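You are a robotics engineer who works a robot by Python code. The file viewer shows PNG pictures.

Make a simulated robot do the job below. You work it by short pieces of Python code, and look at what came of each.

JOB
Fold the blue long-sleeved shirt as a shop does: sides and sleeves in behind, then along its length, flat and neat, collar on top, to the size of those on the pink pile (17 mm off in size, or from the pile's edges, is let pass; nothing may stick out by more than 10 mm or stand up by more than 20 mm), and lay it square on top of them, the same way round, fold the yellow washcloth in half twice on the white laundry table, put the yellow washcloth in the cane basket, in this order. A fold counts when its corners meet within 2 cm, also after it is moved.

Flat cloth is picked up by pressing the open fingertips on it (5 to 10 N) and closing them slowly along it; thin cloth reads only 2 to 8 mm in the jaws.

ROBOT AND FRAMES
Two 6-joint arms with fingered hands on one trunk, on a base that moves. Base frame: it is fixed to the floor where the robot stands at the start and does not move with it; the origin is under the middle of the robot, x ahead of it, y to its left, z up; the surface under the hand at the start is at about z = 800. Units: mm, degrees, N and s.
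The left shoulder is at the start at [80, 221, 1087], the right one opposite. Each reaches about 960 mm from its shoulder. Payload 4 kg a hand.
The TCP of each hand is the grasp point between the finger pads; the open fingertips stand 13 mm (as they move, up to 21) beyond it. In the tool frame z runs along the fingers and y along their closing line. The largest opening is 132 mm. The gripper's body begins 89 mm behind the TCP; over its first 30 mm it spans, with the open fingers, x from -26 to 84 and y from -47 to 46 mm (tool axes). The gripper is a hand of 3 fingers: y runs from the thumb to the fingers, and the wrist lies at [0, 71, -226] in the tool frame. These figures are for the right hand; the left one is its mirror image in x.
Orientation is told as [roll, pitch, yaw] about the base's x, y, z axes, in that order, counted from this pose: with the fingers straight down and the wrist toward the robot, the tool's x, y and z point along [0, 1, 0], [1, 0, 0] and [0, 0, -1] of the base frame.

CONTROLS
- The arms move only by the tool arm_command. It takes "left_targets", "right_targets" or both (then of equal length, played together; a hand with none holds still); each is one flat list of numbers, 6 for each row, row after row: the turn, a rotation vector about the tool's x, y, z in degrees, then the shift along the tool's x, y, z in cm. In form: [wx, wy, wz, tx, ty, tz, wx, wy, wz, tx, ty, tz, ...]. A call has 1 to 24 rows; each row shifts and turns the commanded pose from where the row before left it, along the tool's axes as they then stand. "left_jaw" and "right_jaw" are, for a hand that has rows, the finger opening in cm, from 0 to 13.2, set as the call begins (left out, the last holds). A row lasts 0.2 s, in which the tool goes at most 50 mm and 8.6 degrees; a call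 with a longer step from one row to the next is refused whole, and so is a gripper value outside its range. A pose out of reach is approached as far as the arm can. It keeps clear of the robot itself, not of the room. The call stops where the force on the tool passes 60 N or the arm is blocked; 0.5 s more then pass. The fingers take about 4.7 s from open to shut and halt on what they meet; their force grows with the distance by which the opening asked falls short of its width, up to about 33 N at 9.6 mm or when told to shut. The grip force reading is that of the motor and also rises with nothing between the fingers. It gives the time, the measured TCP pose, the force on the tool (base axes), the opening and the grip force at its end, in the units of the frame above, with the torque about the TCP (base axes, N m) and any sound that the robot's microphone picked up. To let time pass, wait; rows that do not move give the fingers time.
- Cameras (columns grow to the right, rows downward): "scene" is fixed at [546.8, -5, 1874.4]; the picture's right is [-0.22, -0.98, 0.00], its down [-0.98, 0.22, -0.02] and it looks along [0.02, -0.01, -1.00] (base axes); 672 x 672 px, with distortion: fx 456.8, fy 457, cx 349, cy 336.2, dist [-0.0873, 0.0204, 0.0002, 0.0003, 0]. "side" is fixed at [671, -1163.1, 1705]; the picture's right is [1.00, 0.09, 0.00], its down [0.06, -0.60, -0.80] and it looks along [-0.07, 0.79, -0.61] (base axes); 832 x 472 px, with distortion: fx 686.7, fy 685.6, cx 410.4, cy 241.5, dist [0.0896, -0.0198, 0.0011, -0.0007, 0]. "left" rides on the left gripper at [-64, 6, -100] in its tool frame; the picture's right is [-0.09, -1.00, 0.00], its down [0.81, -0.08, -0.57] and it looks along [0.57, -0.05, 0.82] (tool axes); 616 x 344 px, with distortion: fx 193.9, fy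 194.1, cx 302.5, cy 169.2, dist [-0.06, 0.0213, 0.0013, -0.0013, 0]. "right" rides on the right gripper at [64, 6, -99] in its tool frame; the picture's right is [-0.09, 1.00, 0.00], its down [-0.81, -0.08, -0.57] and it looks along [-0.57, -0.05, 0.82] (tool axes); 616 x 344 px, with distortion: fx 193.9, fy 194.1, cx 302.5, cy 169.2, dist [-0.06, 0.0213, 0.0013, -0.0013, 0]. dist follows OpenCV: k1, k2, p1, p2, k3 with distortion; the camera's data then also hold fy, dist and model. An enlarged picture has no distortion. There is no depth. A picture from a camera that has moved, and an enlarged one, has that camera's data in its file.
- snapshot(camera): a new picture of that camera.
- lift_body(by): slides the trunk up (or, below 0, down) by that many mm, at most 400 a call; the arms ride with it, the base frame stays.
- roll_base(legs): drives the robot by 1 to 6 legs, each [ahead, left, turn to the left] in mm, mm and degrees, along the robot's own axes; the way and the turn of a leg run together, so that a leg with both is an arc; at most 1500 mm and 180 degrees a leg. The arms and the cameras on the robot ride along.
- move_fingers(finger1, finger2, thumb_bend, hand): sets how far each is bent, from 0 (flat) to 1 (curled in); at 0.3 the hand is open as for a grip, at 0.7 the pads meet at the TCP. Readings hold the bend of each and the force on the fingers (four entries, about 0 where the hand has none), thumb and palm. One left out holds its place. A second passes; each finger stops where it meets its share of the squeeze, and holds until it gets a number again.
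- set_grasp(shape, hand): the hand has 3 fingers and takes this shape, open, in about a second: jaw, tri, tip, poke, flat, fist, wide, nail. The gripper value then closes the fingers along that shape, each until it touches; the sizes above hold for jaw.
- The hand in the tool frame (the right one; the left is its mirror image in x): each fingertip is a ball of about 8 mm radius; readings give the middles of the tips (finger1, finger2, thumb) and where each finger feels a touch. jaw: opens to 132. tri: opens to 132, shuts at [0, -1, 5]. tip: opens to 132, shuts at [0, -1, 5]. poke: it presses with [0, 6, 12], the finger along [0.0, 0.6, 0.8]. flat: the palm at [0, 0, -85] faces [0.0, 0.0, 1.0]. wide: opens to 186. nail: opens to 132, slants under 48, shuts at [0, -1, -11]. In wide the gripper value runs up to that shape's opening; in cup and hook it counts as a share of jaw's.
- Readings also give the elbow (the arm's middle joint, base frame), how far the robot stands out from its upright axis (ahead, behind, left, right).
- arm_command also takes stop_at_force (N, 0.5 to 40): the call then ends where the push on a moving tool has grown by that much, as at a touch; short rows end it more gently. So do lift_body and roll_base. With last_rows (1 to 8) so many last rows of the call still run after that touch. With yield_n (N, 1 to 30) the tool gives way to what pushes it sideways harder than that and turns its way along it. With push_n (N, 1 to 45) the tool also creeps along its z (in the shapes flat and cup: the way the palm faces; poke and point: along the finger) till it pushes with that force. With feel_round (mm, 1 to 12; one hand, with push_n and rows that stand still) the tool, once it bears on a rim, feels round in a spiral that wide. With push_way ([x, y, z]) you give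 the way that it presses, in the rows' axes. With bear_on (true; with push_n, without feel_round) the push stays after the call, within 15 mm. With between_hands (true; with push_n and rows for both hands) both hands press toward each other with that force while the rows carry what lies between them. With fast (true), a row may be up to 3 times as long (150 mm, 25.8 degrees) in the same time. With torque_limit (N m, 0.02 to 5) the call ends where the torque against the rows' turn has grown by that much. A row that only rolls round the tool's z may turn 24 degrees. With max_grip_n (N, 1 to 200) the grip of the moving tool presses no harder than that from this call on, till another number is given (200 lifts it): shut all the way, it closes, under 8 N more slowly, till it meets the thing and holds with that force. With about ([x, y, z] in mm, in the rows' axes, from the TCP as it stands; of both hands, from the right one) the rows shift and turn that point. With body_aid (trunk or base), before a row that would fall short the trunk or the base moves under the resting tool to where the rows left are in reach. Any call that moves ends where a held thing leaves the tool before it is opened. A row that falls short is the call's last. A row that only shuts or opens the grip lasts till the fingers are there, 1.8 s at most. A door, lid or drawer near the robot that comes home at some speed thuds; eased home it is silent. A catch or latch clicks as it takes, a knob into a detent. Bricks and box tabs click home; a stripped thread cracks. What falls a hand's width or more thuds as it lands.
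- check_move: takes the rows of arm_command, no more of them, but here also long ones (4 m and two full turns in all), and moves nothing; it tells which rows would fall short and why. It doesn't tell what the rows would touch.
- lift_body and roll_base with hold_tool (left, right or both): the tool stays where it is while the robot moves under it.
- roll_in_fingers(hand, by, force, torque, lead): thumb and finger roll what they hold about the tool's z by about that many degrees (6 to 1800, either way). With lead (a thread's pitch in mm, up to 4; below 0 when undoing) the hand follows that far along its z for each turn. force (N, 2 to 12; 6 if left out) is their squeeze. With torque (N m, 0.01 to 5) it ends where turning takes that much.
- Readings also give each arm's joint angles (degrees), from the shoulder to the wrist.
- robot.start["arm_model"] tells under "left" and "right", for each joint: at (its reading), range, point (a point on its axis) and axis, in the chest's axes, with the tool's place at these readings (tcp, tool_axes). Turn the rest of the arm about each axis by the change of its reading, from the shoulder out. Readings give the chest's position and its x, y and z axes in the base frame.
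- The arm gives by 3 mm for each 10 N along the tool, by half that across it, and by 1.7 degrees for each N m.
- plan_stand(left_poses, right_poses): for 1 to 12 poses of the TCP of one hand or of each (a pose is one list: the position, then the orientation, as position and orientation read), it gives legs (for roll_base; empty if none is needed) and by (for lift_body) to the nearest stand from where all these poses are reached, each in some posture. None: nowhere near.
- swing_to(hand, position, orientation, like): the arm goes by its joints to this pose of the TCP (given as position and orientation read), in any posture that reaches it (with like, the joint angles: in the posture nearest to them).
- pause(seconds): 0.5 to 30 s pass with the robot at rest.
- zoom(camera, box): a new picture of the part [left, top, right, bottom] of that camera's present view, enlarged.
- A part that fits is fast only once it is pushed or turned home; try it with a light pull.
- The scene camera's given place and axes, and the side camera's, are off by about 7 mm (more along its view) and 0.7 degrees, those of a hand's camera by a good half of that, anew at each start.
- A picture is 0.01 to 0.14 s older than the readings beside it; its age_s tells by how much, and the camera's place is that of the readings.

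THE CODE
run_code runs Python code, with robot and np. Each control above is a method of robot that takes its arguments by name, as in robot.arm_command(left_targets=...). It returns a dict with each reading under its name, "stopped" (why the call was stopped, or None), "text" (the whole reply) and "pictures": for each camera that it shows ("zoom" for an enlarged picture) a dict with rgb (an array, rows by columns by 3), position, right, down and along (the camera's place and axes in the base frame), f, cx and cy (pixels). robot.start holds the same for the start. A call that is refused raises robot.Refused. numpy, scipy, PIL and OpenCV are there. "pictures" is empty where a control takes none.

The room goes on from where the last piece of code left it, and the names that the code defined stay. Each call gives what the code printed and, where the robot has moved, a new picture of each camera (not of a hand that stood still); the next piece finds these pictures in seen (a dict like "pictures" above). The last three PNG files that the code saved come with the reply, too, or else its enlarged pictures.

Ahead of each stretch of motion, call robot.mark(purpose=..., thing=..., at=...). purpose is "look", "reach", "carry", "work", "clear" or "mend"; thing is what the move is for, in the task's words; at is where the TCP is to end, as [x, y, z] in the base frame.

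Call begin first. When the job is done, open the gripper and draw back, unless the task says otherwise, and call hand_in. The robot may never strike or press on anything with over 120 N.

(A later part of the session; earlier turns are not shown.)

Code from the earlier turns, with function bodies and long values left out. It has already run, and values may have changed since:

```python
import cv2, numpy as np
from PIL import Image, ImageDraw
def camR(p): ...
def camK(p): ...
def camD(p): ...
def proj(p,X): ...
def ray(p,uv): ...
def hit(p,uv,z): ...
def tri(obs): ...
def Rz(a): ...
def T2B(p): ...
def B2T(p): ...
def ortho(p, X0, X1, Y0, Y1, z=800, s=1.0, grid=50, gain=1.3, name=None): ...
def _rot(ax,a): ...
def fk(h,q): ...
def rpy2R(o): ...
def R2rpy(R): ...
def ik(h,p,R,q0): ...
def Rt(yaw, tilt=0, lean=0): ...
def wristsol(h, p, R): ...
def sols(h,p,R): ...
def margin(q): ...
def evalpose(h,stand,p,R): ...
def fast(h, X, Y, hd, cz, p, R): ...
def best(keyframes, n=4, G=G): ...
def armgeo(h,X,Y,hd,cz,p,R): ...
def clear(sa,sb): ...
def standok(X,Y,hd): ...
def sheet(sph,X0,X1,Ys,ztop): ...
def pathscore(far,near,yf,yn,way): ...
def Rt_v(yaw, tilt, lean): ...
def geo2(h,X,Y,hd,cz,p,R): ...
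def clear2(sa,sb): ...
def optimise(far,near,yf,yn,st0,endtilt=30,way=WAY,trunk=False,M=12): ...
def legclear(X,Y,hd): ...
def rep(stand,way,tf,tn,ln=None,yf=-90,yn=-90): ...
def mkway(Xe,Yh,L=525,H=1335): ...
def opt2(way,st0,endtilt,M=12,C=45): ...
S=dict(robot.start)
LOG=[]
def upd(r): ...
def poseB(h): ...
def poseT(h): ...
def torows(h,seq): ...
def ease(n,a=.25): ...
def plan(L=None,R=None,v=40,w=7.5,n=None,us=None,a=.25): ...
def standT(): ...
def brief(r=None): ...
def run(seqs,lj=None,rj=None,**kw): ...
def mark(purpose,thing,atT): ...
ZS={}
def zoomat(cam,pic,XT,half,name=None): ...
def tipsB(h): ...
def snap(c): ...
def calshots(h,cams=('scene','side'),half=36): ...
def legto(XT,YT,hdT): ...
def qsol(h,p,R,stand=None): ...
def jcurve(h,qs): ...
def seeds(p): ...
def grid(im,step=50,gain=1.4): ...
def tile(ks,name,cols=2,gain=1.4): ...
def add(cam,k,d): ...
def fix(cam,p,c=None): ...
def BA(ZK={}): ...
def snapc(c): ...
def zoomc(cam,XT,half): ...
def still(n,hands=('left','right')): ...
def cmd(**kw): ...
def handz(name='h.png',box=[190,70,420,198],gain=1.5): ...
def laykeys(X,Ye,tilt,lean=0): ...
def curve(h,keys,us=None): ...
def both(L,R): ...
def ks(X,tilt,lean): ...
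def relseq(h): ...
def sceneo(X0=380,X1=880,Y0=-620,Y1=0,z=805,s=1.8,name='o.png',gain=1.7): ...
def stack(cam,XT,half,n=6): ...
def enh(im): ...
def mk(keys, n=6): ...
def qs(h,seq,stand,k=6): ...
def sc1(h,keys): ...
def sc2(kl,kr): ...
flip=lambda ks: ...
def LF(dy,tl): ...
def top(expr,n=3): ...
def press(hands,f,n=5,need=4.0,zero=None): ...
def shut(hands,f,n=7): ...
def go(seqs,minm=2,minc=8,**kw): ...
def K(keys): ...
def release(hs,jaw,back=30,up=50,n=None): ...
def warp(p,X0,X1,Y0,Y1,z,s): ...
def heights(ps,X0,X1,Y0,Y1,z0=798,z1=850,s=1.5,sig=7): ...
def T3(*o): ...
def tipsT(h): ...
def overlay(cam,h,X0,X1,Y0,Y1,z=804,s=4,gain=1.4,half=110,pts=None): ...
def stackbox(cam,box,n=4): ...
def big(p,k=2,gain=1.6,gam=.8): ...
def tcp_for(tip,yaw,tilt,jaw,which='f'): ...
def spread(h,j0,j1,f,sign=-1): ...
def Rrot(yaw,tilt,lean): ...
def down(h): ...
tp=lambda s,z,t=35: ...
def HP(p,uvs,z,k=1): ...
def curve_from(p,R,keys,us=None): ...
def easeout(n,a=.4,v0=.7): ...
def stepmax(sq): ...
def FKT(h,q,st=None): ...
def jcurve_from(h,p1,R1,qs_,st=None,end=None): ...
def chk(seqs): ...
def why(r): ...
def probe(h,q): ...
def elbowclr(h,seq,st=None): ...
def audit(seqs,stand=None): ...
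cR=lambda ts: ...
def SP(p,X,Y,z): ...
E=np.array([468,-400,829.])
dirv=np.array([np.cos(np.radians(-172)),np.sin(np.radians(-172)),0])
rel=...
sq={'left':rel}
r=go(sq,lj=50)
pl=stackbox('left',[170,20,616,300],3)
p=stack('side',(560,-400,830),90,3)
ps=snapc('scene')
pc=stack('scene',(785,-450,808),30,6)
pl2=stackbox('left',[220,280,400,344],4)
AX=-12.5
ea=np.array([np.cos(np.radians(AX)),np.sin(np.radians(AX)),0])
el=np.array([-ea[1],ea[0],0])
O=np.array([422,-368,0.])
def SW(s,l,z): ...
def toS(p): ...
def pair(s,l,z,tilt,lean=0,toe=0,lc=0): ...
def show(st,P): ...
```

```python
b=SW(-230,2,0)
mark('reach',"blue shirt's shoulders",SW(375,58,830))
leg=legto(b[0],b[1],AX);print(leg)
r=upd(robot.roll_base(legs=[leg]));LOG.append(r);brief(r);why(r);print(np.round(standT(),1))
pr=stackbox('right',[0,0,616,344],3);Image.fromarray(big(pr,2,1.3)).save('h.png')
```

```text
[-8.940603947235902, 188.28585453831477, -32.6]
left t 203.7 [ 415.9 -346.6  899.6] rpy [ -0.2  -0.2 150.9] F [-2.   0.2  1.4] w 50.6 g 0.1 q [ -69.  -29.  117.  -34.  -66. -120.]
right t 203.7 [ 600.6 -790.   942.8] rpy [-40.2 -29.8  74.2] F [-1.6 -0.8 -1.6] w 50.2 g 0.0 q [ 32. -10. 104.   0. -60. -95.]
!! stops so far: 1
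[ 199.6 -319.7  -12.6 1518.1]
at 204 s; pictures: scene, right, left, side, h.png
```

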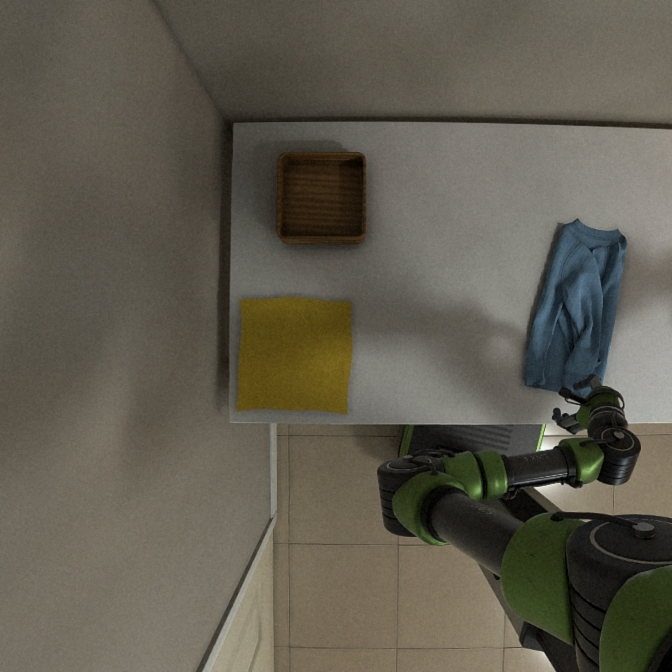

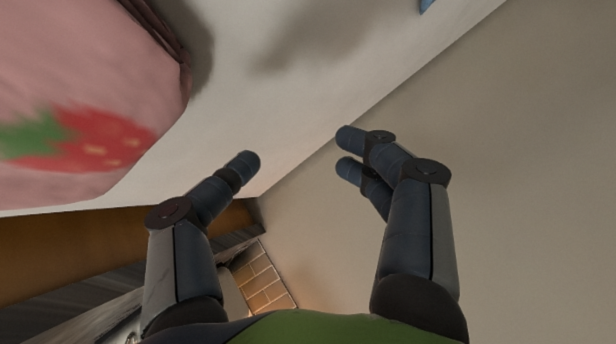

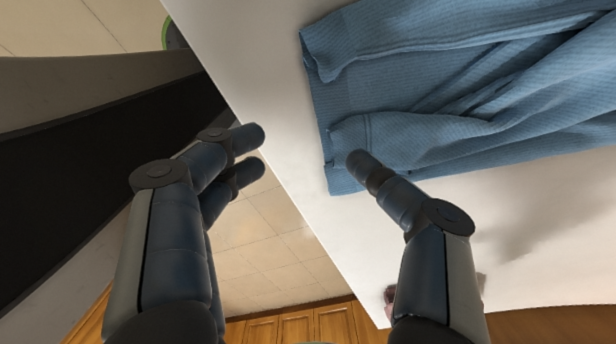

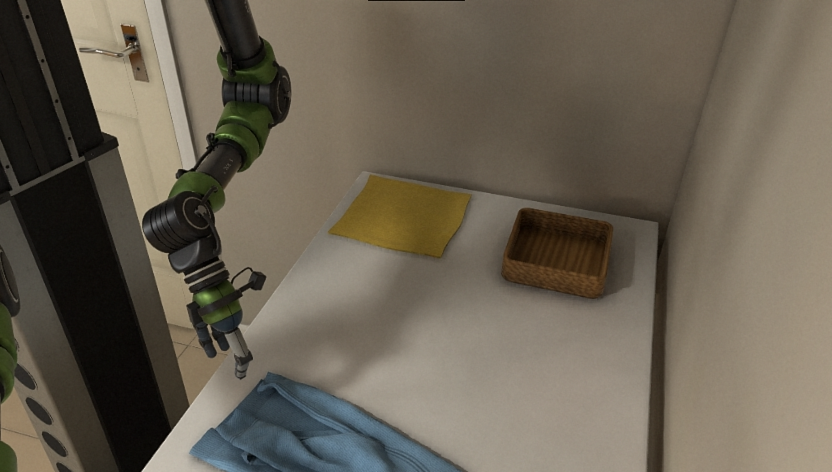

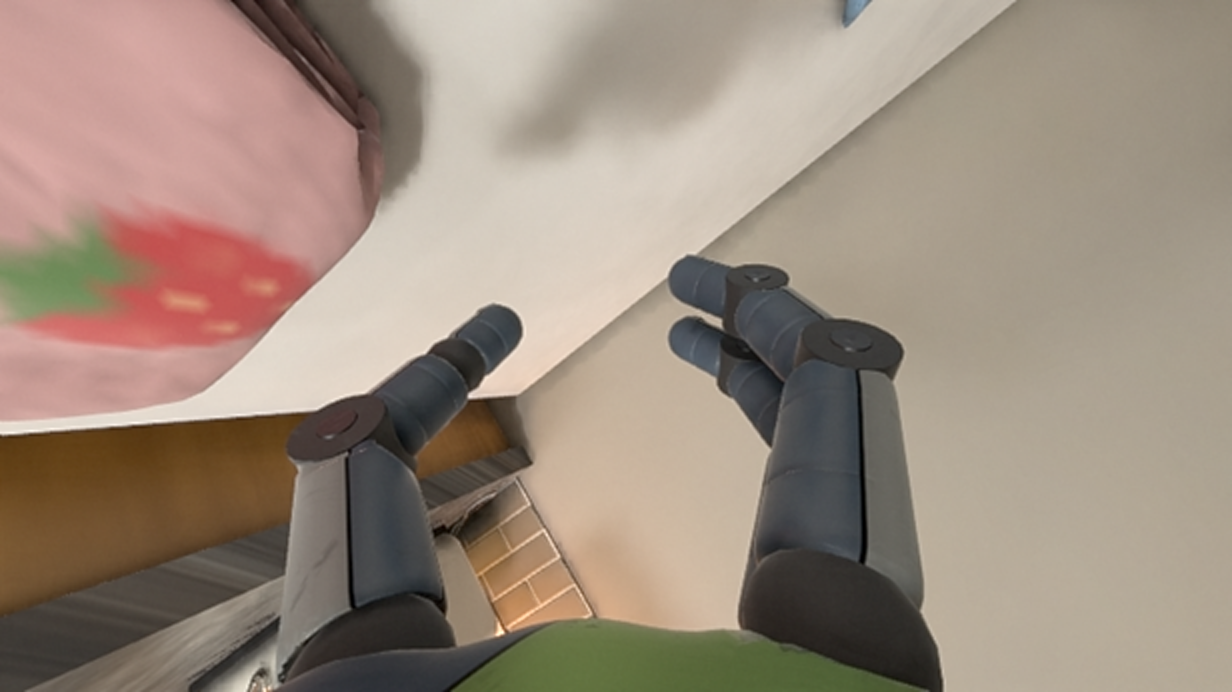

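```python
ZS['pile4']=pr;ZS['pile4z']=stackbox('right',[0,0,260,230],4)
ZS['pile5']=stackbox('left',[370,255,500,335],4)
print('cam',B2T(pr['position']).round(),B2T(ZS['pile3']['position']).round())
print('leaf tip',T3((ZS['pile3'],(612/2,590/2)),(pr,(-15/2,278/2))))
print('seed',T3((ZS['pile3'],(745/2,602/2)),(pr,(183/2,299/2))), T3((ZS['pile3'],(797/2,599/2)),(pr,(260/2,287/2))),T3((ZS['pile3'],(797/2,599/2)),(pr,(220/2,328/2))))
ims=[]
for k in('pile0','pile1','pile2'):
    p=fix('right',ZS[k]);print(k,B2T(p['position']).round());ims.append(ortho(p,380,660,-1020,-740,z=848,s=2,grid=20,gain=1.2))
ims.append(ortho(ZS['pile4z'],380,660,-1020,-740,z=848,s=2,grid=20,gain=1.2))
Image.fromarray(np.vstack([np.hstack(ims[:2]),np.hstack(ims[2:])])).save('o.png')
```

```text
cam [ 482. -768.  980.] [ 409. -343.  998.]
leaf tip (array([ 521.3, -900.1,  851.7]), np.float64(4.7))
seed (array([ 562.5, -895.9,  853. ]), np.float64(0.4)) (array([ 576.9, -881. ,  855.3]), np.float64(0.2)) (array([ 587.3, -919.2,  844.4]), np.float64(1.9))
pile0 [ 297.  -81. 1235.]
pile1 [ 298.  -81. 1591.]
pile2 [ 856. -532. 1001.]
at 204 s; pictures: o.png
```

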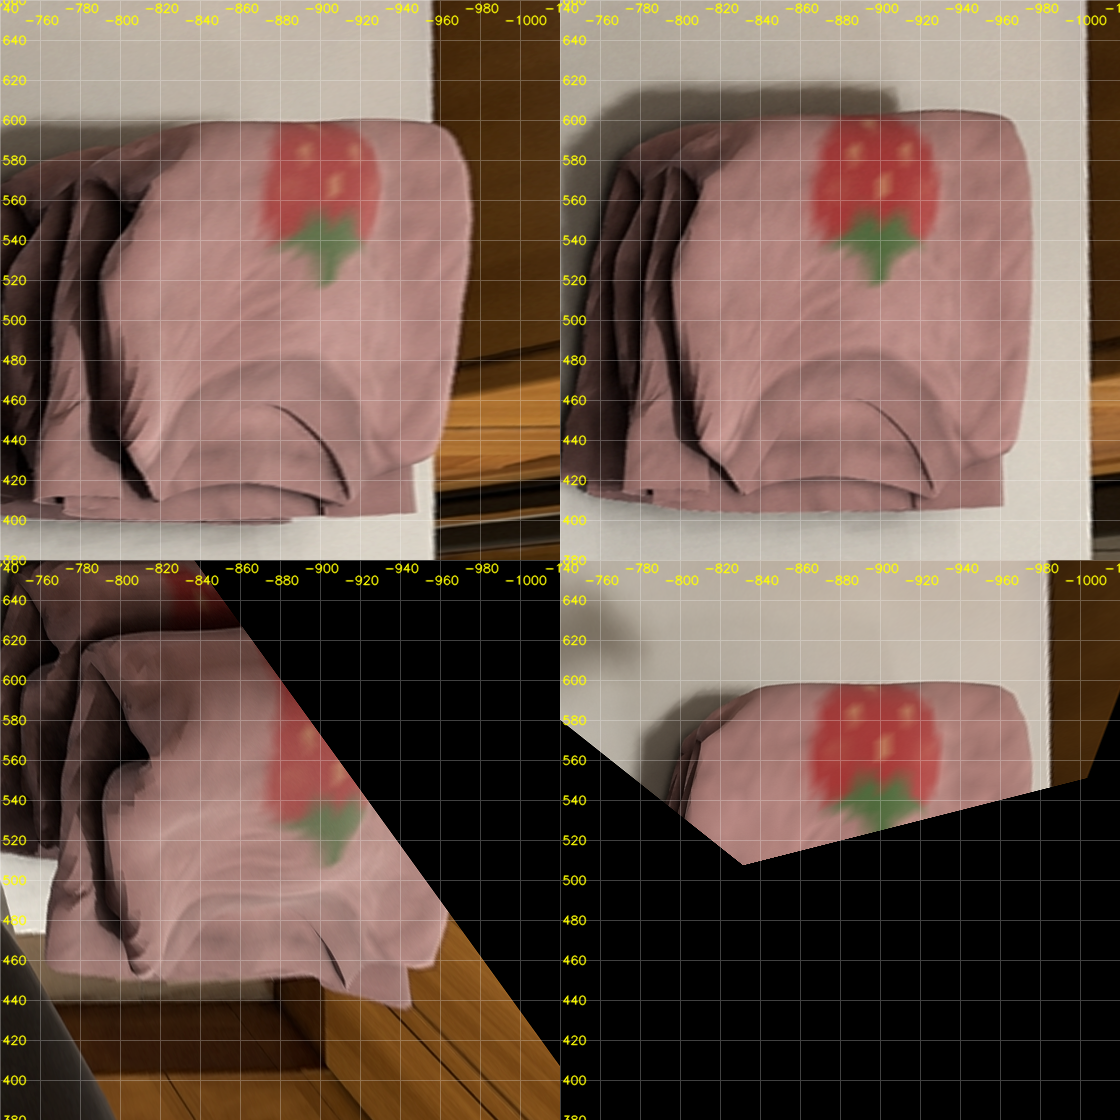

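```python
st=standT()
PG=pair(369,58,823,2.5,3,0,2);PH=pair(366,58,868,2.5,3,0,2)
show(st,PG);show(st,PH)
cs={}
qh={h:qsol(h,*PH[h]) for h in PH}
def then(c1,c2,u):
    return lambda ts:[(c1([t/u])[0] if t<=u else c2([(t-u)/(1-u)])[0]) for t in ts]
cL=curve('left',[(SW(170,72,915),Rt(160,0,2)),(SW(345,62,880),PH['left'][1]),PG['left']])
jr=jcurve('right',[qsol('right',SW(335,-100,915),Rt(152,0,-10))])
mid=jr([.5,1.]);print([m[0].round() for m in mid])
cR=curve('right',[mid[0],mid[1],(SW(364,-60,862),PH['right'][1]),PG['right']])
sq=plan(L=cL,R=cR,v=36,w=7.5);audit(sq);qs('right',sq['right'],st,4);qs('left',sq['left'],st,4);chk(sq)
print([s[0].round().tolist() for s in sq['right'][::2]])
```

```text
[[-18, 19, 55, -14, -39, -153], [-19, 20, 55, -15, -39, -152]] m24 clr32 elb [303, 304]
[[-18, 16, 68, -12, -48, -156], [-19, 17, 67, -12, -48, -155]] m41 clr32 elb [286, 287]
[array([ 679., -671.,  919.]), array([ 728., -539.,  915.])]
rows 22 left m25(reach@21) right m24(reach@21) clr 32
   elbow-column {'left': 165, 'right': 155}
    [32, -10, 104, 0, -59, -95]    [24, -8, 101, -3, -58, -103]    [9, -2, 96, -7, -57, -118]    [-6, 1, 93, -13, -56, -132]    [-17, 12, 76, -13, -51, -150]    [-19, 20, 55, -14, -39, -152]
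    [-68, -29, 117, -34, -65, -121]    [-51, -27, 118, -27, -60, -135]    [-31, -18, 113, -15, -57, -153]    [-21, -3, 98, -10, -57, -159]    [-18, 13, 75, -12, -51, -156]    [-18, 19, 56, -14, -39, -153]
every row is in reach
left fingertips at the last pose, as now bent (base frame): [[661.0, -535.0, 819.0], [650.0, -556.0, 820.0], [716.0, -575.0, 818.0]]
right fingertips at the last pose, as now bent (base frame): [[600.0, -660.0, 820.0], [611.0, -638.0, 820.0], [666.0, -678.0, 818.0]]
[[602.0, -788.0, 942.0], [612.0, -776.0, 939.0], [632.0, -749.0, 932.0], [657.0, -712.0, 924.0], [678.0, -674.0, 919.0], [694.0, -631.0, 918.0], [708.0, -586.0, 917.0], [724.0, -546.0, 916.0], [753.0, -514.0, 888.0], [767.0, -504.0, 848.0], [770.0, -503.0, 826.0]]
at 204 s; pictures: scene, side
```

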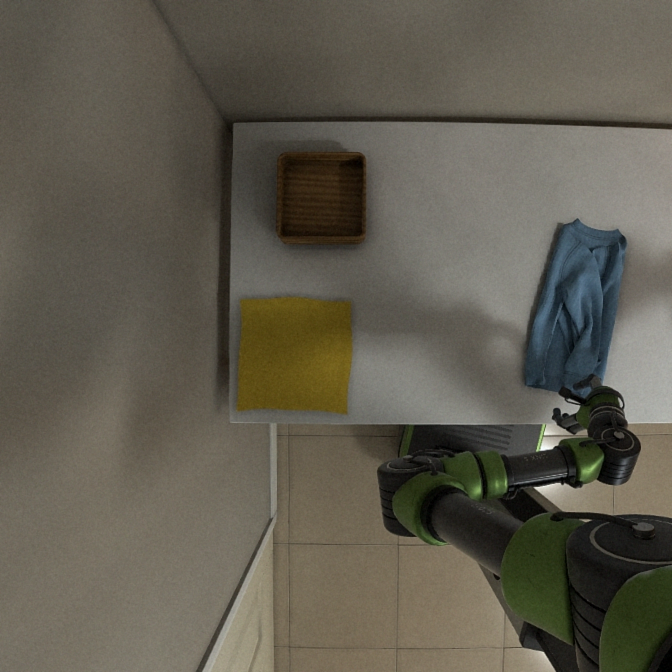

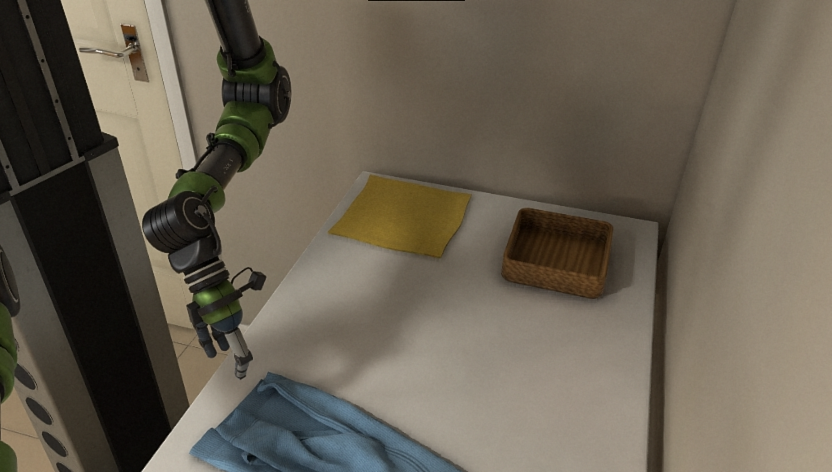

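```python
mark('reach',"blue shirt's shoulders",PG['left'][0])
r=go(sq,lj=42,rj=42);why(r)
hl=stackbox('left',[170,40,450,260],3);hr=stackbox('right',[170,40,450,260],3);tile([hl,hr],'h.png',2,1.5)
print([toS(t) for t in tipsT('left')],[toS(t) for t in tipsT('right')])
Image.fromarray(np.hstack([ortho(hl,700,860,-470,-320,z=805,s=4,grid=20,gain=1.5),ortho(hr,680,840,-570,-420,z=805,s=4,grid=20,gain=1.5)])).save('o.png')
```

```text
rows 22 left m25(reach@21) right m24(reach@21) clr 32
   elbow-column {'left': 165, 'right': 155}
left t 209.1 [ 795.5 -388.9  822.8] rpy [  3.2  -2.7 167.4] F [-1.9  0.5  2.1] w 41.6 g 0.0 q [ -18.   19.   56.  -14.  -39. -153.]
right t 209.1 [ 770.2 -500.6  823.9] rpy [ -2.8  -2.3 167.6] F [ 0.1 -0.5  0.6] w 41.6 g 0.1 q [ -19.   19.   57.  -15.  -40. -152.]
!! stops so far: 1
h.png cell 616 346
[array([340.1,  72.6]), array([340. ,  48.3]), array([398.9,  59.5])] [array([339.7, -66. ]), array([340.7, -41.6]), array([398.1, -54.2])]
at 209 s; pictures: scene, right, left, side, h.png, o.png
```

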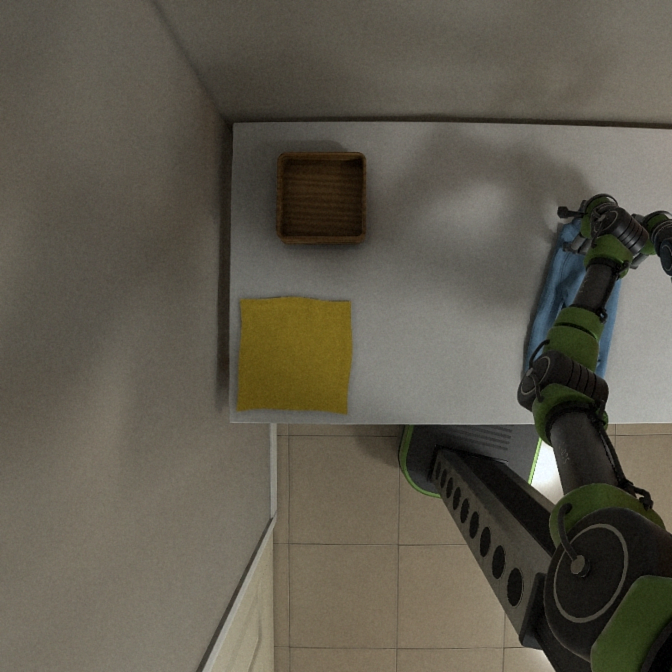

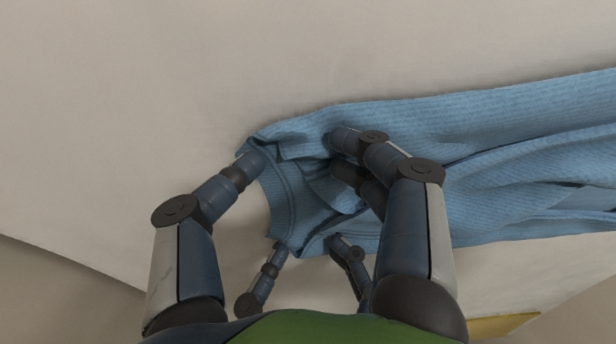

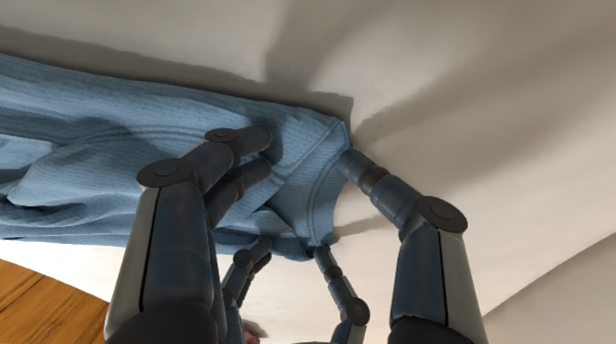

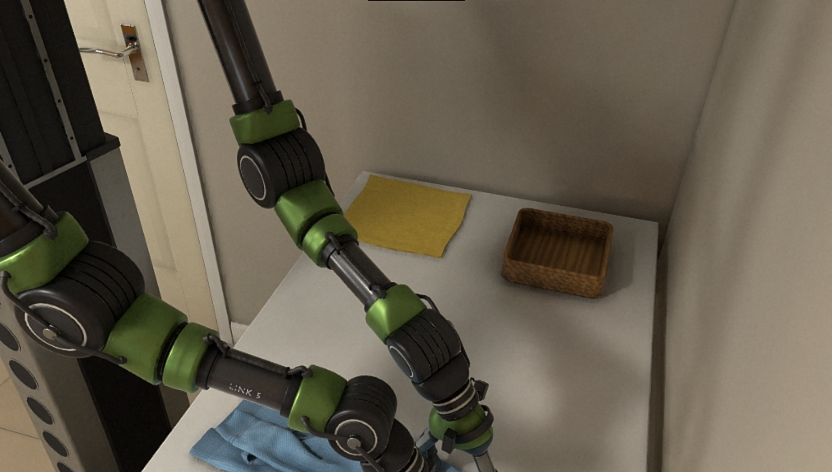

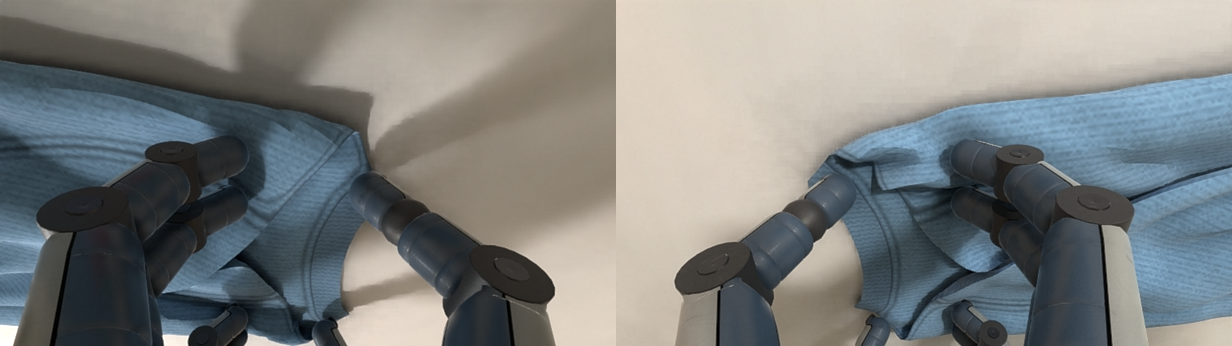

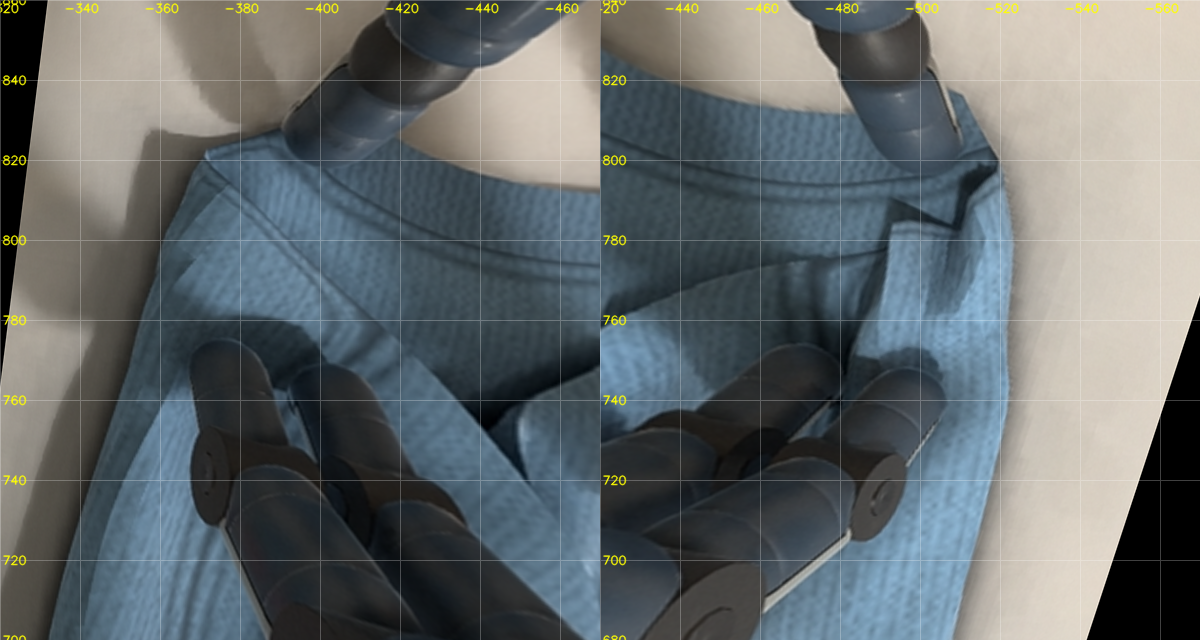

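```python
mark('reach',"blue shirt's shoulders",SW(351,60,819))
r=run({h:[(poseT(h)[0]+[0,0,-dz],poseT(h)[1]) for dz in(2,3.5)] for h in('left','right')})
press(['left','right'],7)
rows=[]
for d in[2,3,3,3,3,3,2,0,0,0]: rows+=[0,0,0,0,d/10,0]
rows=[float(x) for x in rows]
r=cmd(left_targets=rows,right_targets=rows,left_jaw=0,right_jaw=0,push_n=7,max_grip_n=15);why(r)
print(S['left_fingertips'],S['right_fingertips'])
hl=stackbox('left',[170,40,450,260],3);hr=stackbox('right',[170,40,450,260],3);tile([hl,hr],'h.png',2,1.5)
```

```text
left t 210.0 [ 795.6 -388.7  820.1] rpy [  3.2  -2.6 167.4] F [-1.7  0.1  2.2] w 41.6 g 0.1 q [ -18.   19.   55.  -14.  -39. -153.]
right t 210.0 [ 770.2 -500.9  820.9] rpy [ -2.8  -2.3 167.6] F [-0.1 -0.8  1.4] w 41.6 g 0.1 q [ -19.   19.   56.  -15.  -39. -152.]
left t 212.7 [ 796.  -389.   817.3] rpy [  3.1  -2.6 167.4] F [-1.5  0.1  7.5] w 41.0 g 0.1 q [ -18.   20.   54.  -14.  -38. -152.]
right t 212.7 [ 770.8 -500.9  818.8] rpy [ -2.8  -2.5 167.5] F [-1.5 -0.3  7.4] w 42.6 g 0.0 q [ -19.   20.   54.  -15.  -38. -152.]
left t 215.3 [ 777.4 -385.1  818.5] rpy [  3.2  -2.6 167.4] F [-2.1 -0.9  6.3] w 0.0 g 15.3 q [ -19.   16.   60.  -14.  -40. -152.]
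right t 215.3 [ 752.8 -496.3  819.4] rpy [ -3.   -2.3 167.5] F [0.2 0.7 5.2] w 0.6 g 14.8 q [ -19.   16.   60.  -15.  -40. -151.]
!! stops so far: 1
[[-11.9, 7.8, 5.4], [12.0, 7.8, 5.1], [-0.2, -8.1, 4.4]] [[12.6, 4.0, 3.9], [-12.1, 4.6, 5.2], [-0.4, -9.7, 2.4]]
h.png cell 616 346
at 216 s; pictures: scene, right, left, side, h.png
```

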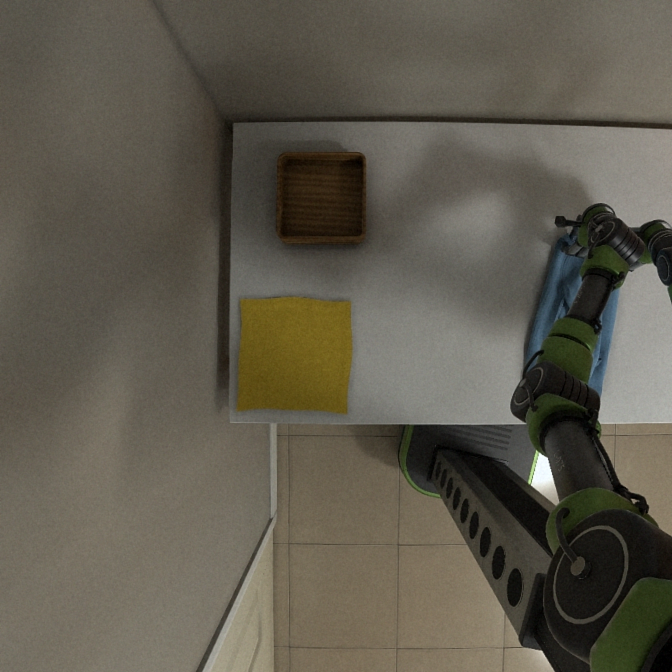

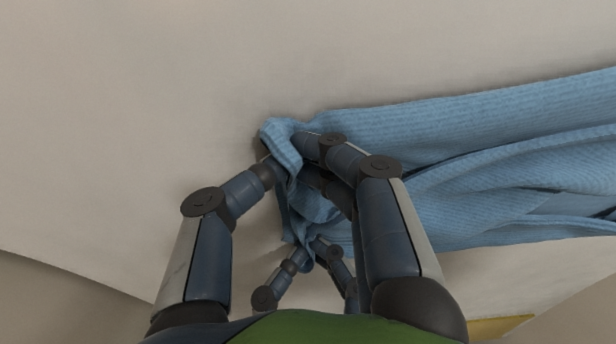

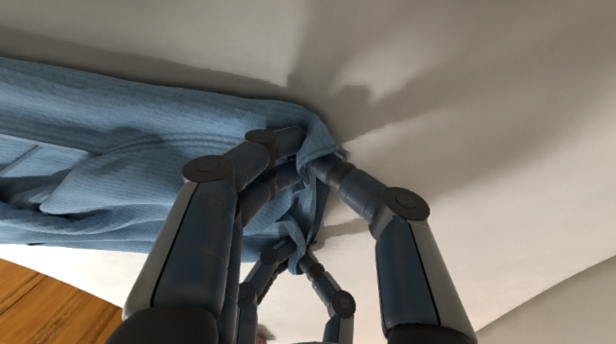

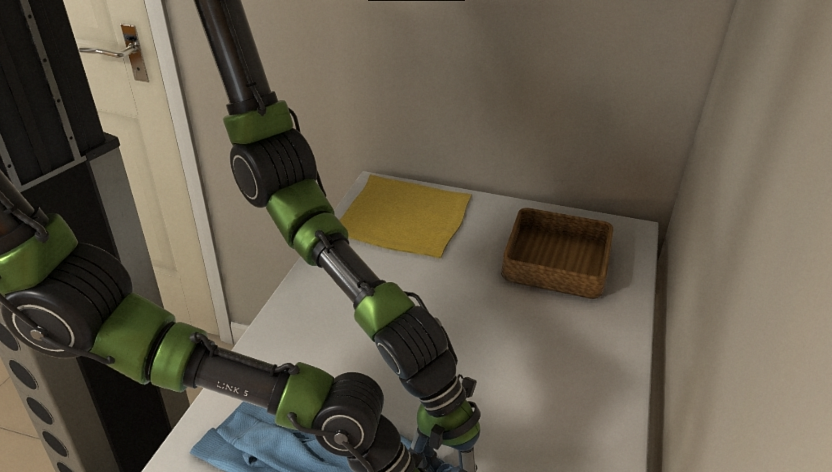

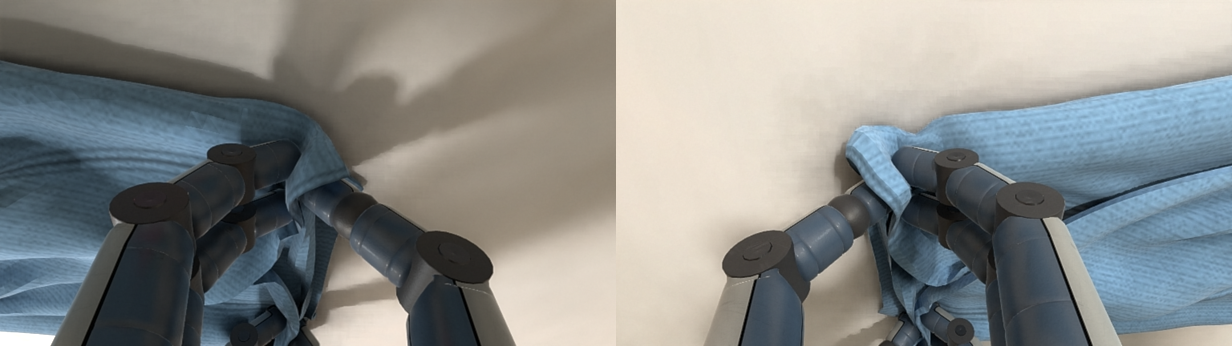

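```python
def pairs(keys):
    P=[pair(*k) for k in keys];return both([p['left'] for p in P],[p['right'] for p in P])
keys=[(338,58,868,2,3,0,2),(288,58,932,0,3,0,2),(212,58,962,-5,3,0,2),(145,58,944,-14,3,0,1.5),(102,58,898,-22,3,0,1)]
sq=plan(**pairs(keys),v=22,w=6);audit(sq);qs('left',sq['left'],standT(),4)
mark('work',"blue shirt, fold along its length",SW(102,59,898))
r=go(sq);why(r)
hl=stackbox('left',[0,0,616,344],3);hr=stackbox('right',[0,0,616,344],3);tile([hl,hr],'h.png',2,1.5)
p=stack('side',(560,-390,850),100,3);Image.fromarray(big(p,1,1.5)).save('s.png')
sceneo(370,780,-560,-200,z=815,s=2,name='o.png');
```

```text
rows 23 left m27(axis@22) right m27(axis@22) clr 30
   elbow-column {'left': 170, 'right': 170}
    [-19, 16, 60, -14, -40, -152]    [-19, 12, 72, -13, -48, -154]    [-22, 3, 94, -14, -59, -154]    [-28, -9, 112, -19, -62, -148]    [-42, -24, 118, -39, -54, -125]    [-55, -29, 111, -60, -53, -99]
rows 23 left m27(axis@22) right m27(axis@22) clr 30
   elbow-column {'left': 170, 'right': 170}
left t 220.7 [ 533.3 -332.7  895.2] rpy [  3.   22.3 167.6] F [-1.7 -1.3  2.8] w 0.0 g 15.1 q [-57. -29. 109. -63. -54. -95.]
right t 220.7 [ 507.6 -446.2  896.6] rpy [ -3.   21.4 167.8] F [-0.5  0.7 -0.5] w 0.3 g 15.0 q [-56. -30. 110. -61. -53. -97.]
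!! stops so far: 1
h.png cell 616 346
at 221 s; pictures: scene, right, left, side, h.png, s.png, o.png
```

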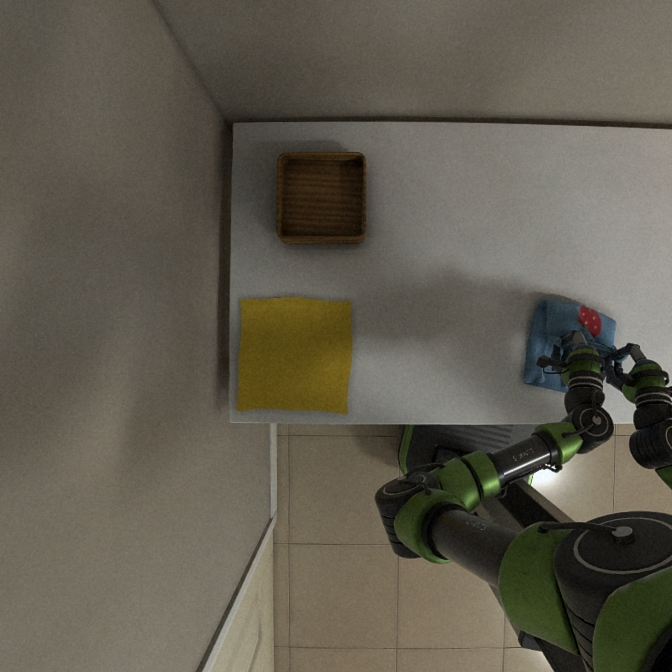

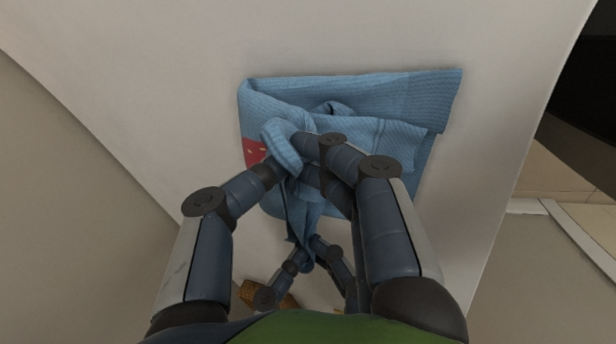

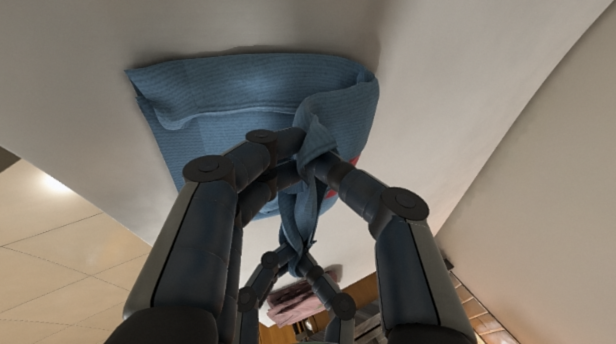

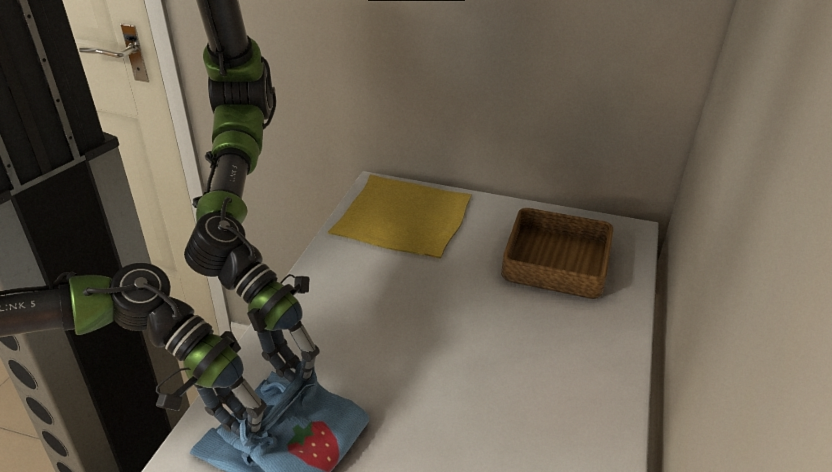

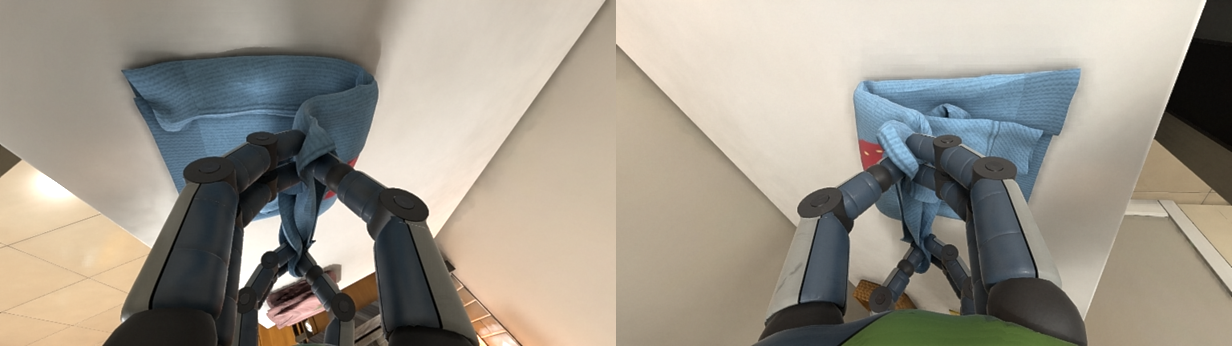

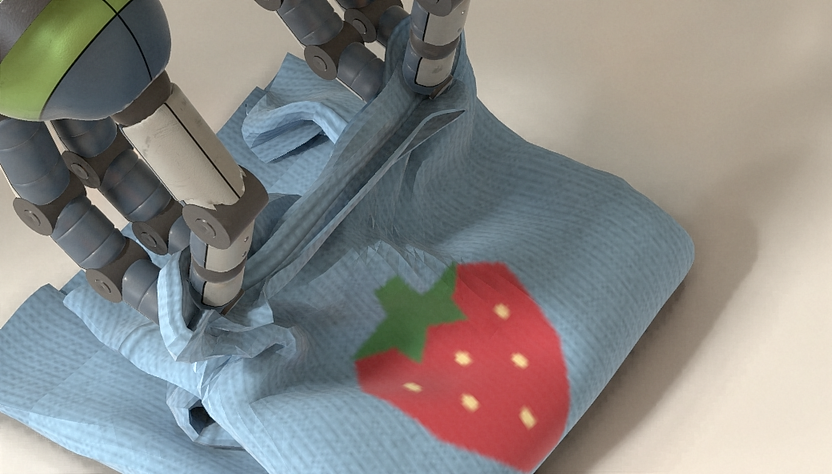

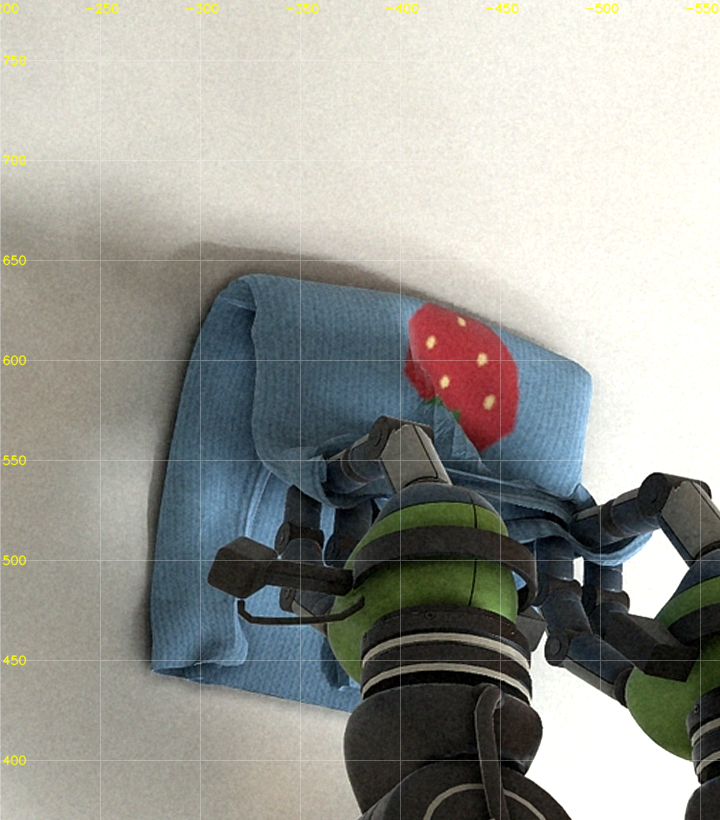

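```python
keys=[(78,58,873,-26,3,0,1),(66,58,854,-28,3,0,1)]
sq=plan(**pairs(keys),v=14,w=6)
mark('work',"blue shirt, fold along its length",SW(66,59,854))
r=go(sq);why(r)
hl=stackbox('left',[90,20,500,250],3);hr=stackbox('right',[120,20,530,250],3);tile([hl,hr],'h.png',2,1.5)
p=stack('side',(530,-390,840),100,3);Image.fromarray(big(p,1,1.5)).save('s.png')
sceneo(370,700,-560,-230,z=830,s=2.4,name='o.png');
```

```text
rows 6 left m20(axis@5) right m19(axis@5) clr 32
   elbow-column {'left': 245, 'right': 245}
left t 223.0 [ 499.  -324.5  854. ] rpy [  3.1  27.7 167.5] F [-1.1 -1.6  2.5] w 0.0 g 14.7 q [-73. -29.  99. -74. -65. -75.]
right t 223.0 [ 475.  -437.4  854.2] rpy [ -3.1  28.3 167.2] F [-0.5  0.2 -0.9] w 0.3 g 15.3 q [-73. -29.  99. -75. -65. -74.]
!! stops so far: 1
h.png cell 616 346
at 224 s; pictures: scene, right, left, side, h.png, s.png, o.png
```

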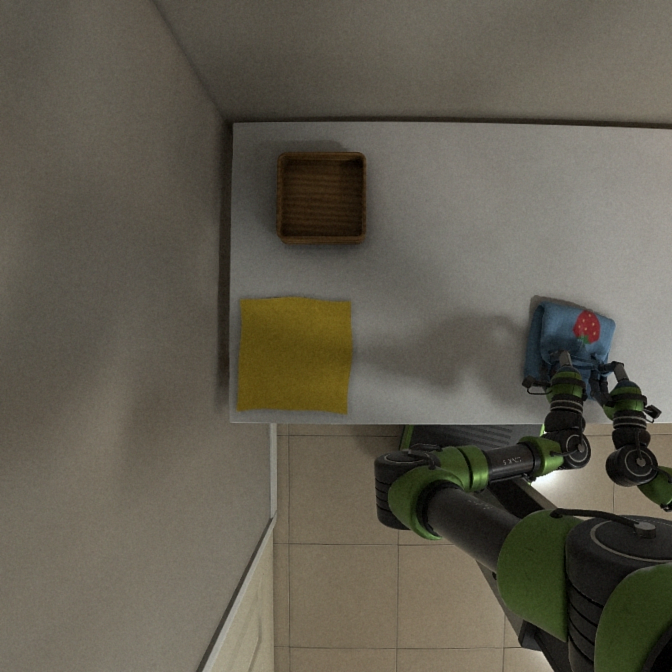

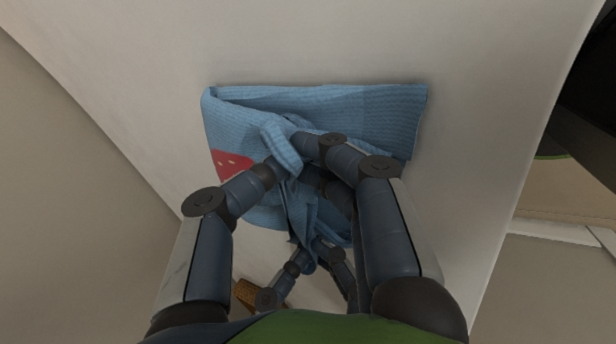

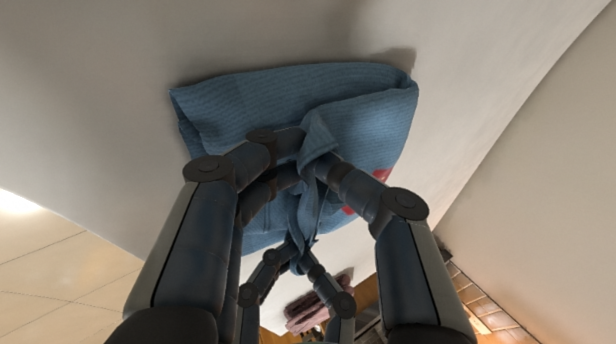

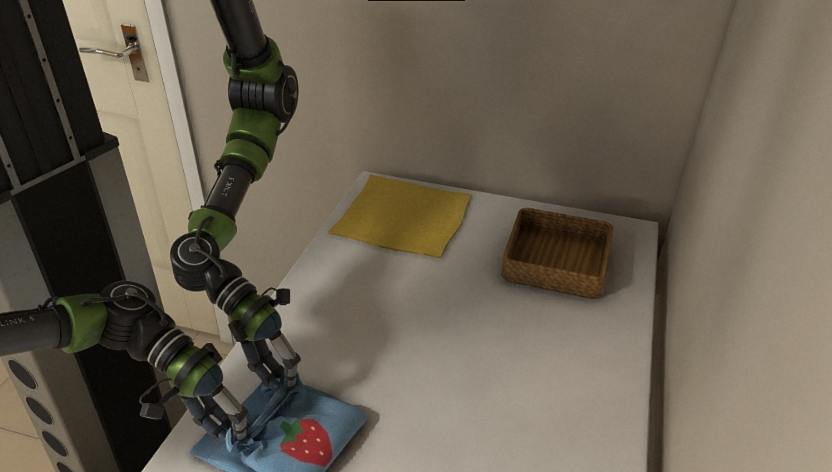

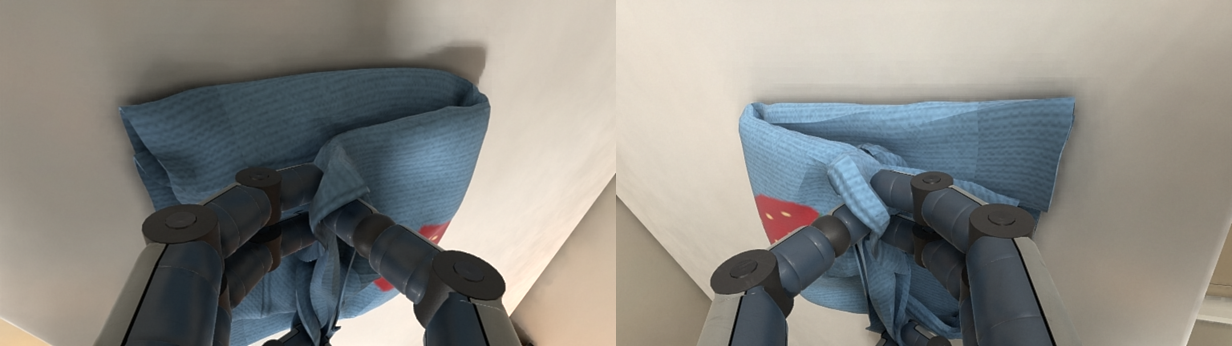

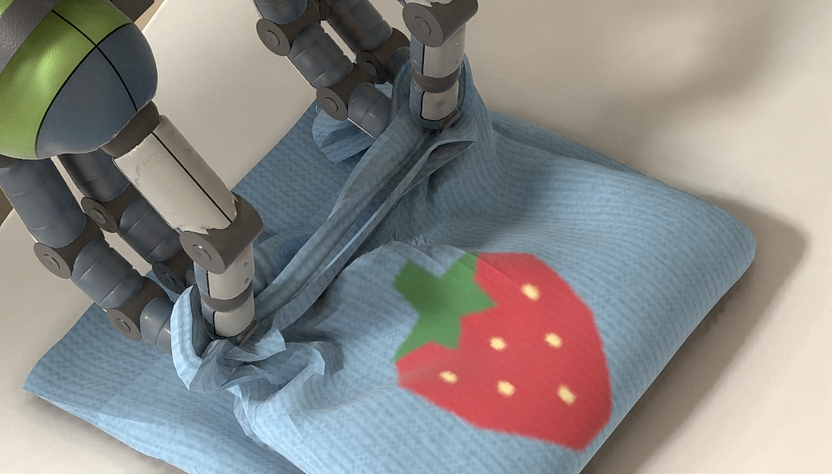

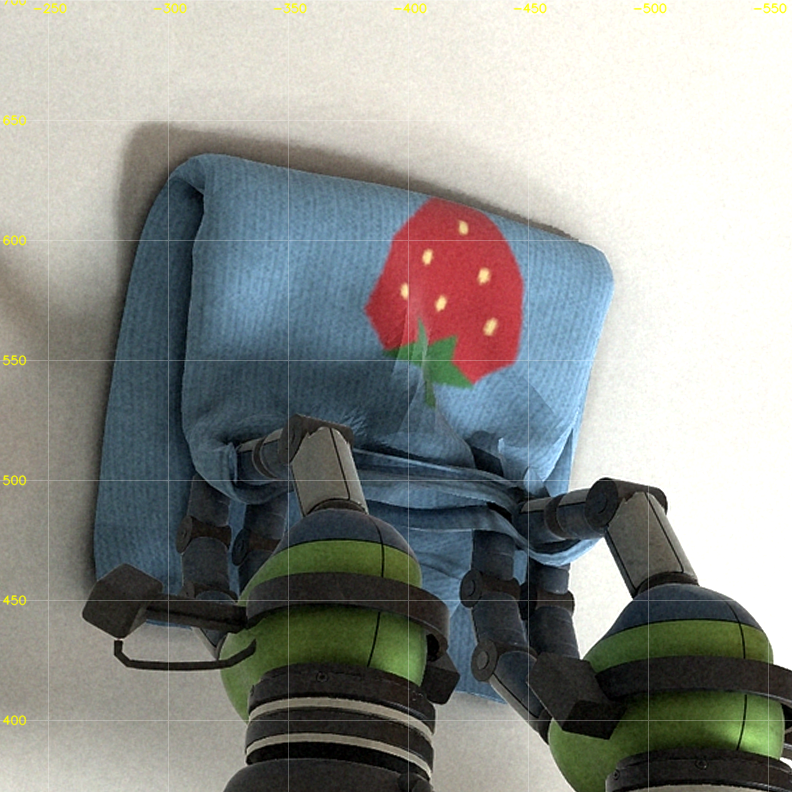

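```python
pc=stack('scene',(540,-390,830),45,4)
for n_,uv,XY in[('seed1',(530,292),(579,-398.5)),('seed2',(497,343),(574,-413.5)),('seed3',(448,377),(564,-434.3)),('seed4',(553,340),(593,-408)),('seed5',(506,388),(585,-431.5)),('seed6',(566,394),(605,-423))]:
    X,e=T3((p,uv),(pc,SP(pc,*XY,830)));print(n_,X,e,toS(X))
for n_,pic,uv,z in[('hemL',hl,(120,108),804),('hemR',hr,(1075-616,98),804),('edgeL1',hl,(250,77),808),('edgeL2',hl,(380,69),808),('edgeR1',hr,(900-616,104),808),('edgeR2',hr,(800-616,102),808)]:
    print(n_,toS(HP(pic,[uv],z)[0]))
print('foldL',T3((hl,(489,103)),(pc,SP(pc,635,-312,830))),'foldR',T3((hr,(741-616,115)),(pc,SP(pc,590,-484,830))))
```

```text
seed1 [ 578.  -389.4  848.5] 0.2 [156.9  12.9]
seed2 [ 573.3 -408.3  840.5] 0.3 [156.4  -6.6]
seed3 [ 563.5 -428.1  841.8] 0.2 [151.2 -28. ]
seed4 [ 592.2 -401.8  842.4] 0.1 [173.5   3.8]
seed5 [ 584.5 -425.4  841.5] 0.1 [171.1 -20.9]
seed6 [ 604.5 -418.6  838.3] 0.1 [189.1  -9.9]
hemL [ 2.5 92.2]
hemR [  2.8 -93.2]
edgeL1 [ 51.9 103.7]
edgeL2 [119.  107.4]
edgeR1 [ 78.3 -90.1]
edgeR2 [146.  -89.5]
foldL (array([ 635.5, -318.3,  821.5]), np.float64(2.6)) foldR (array([ 590.6, -490.6,  818.9]), np.float64(0.1))
at 227 s; pictures: 708_zoom.png, 710_zoom.png, 712_zoom.png
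```

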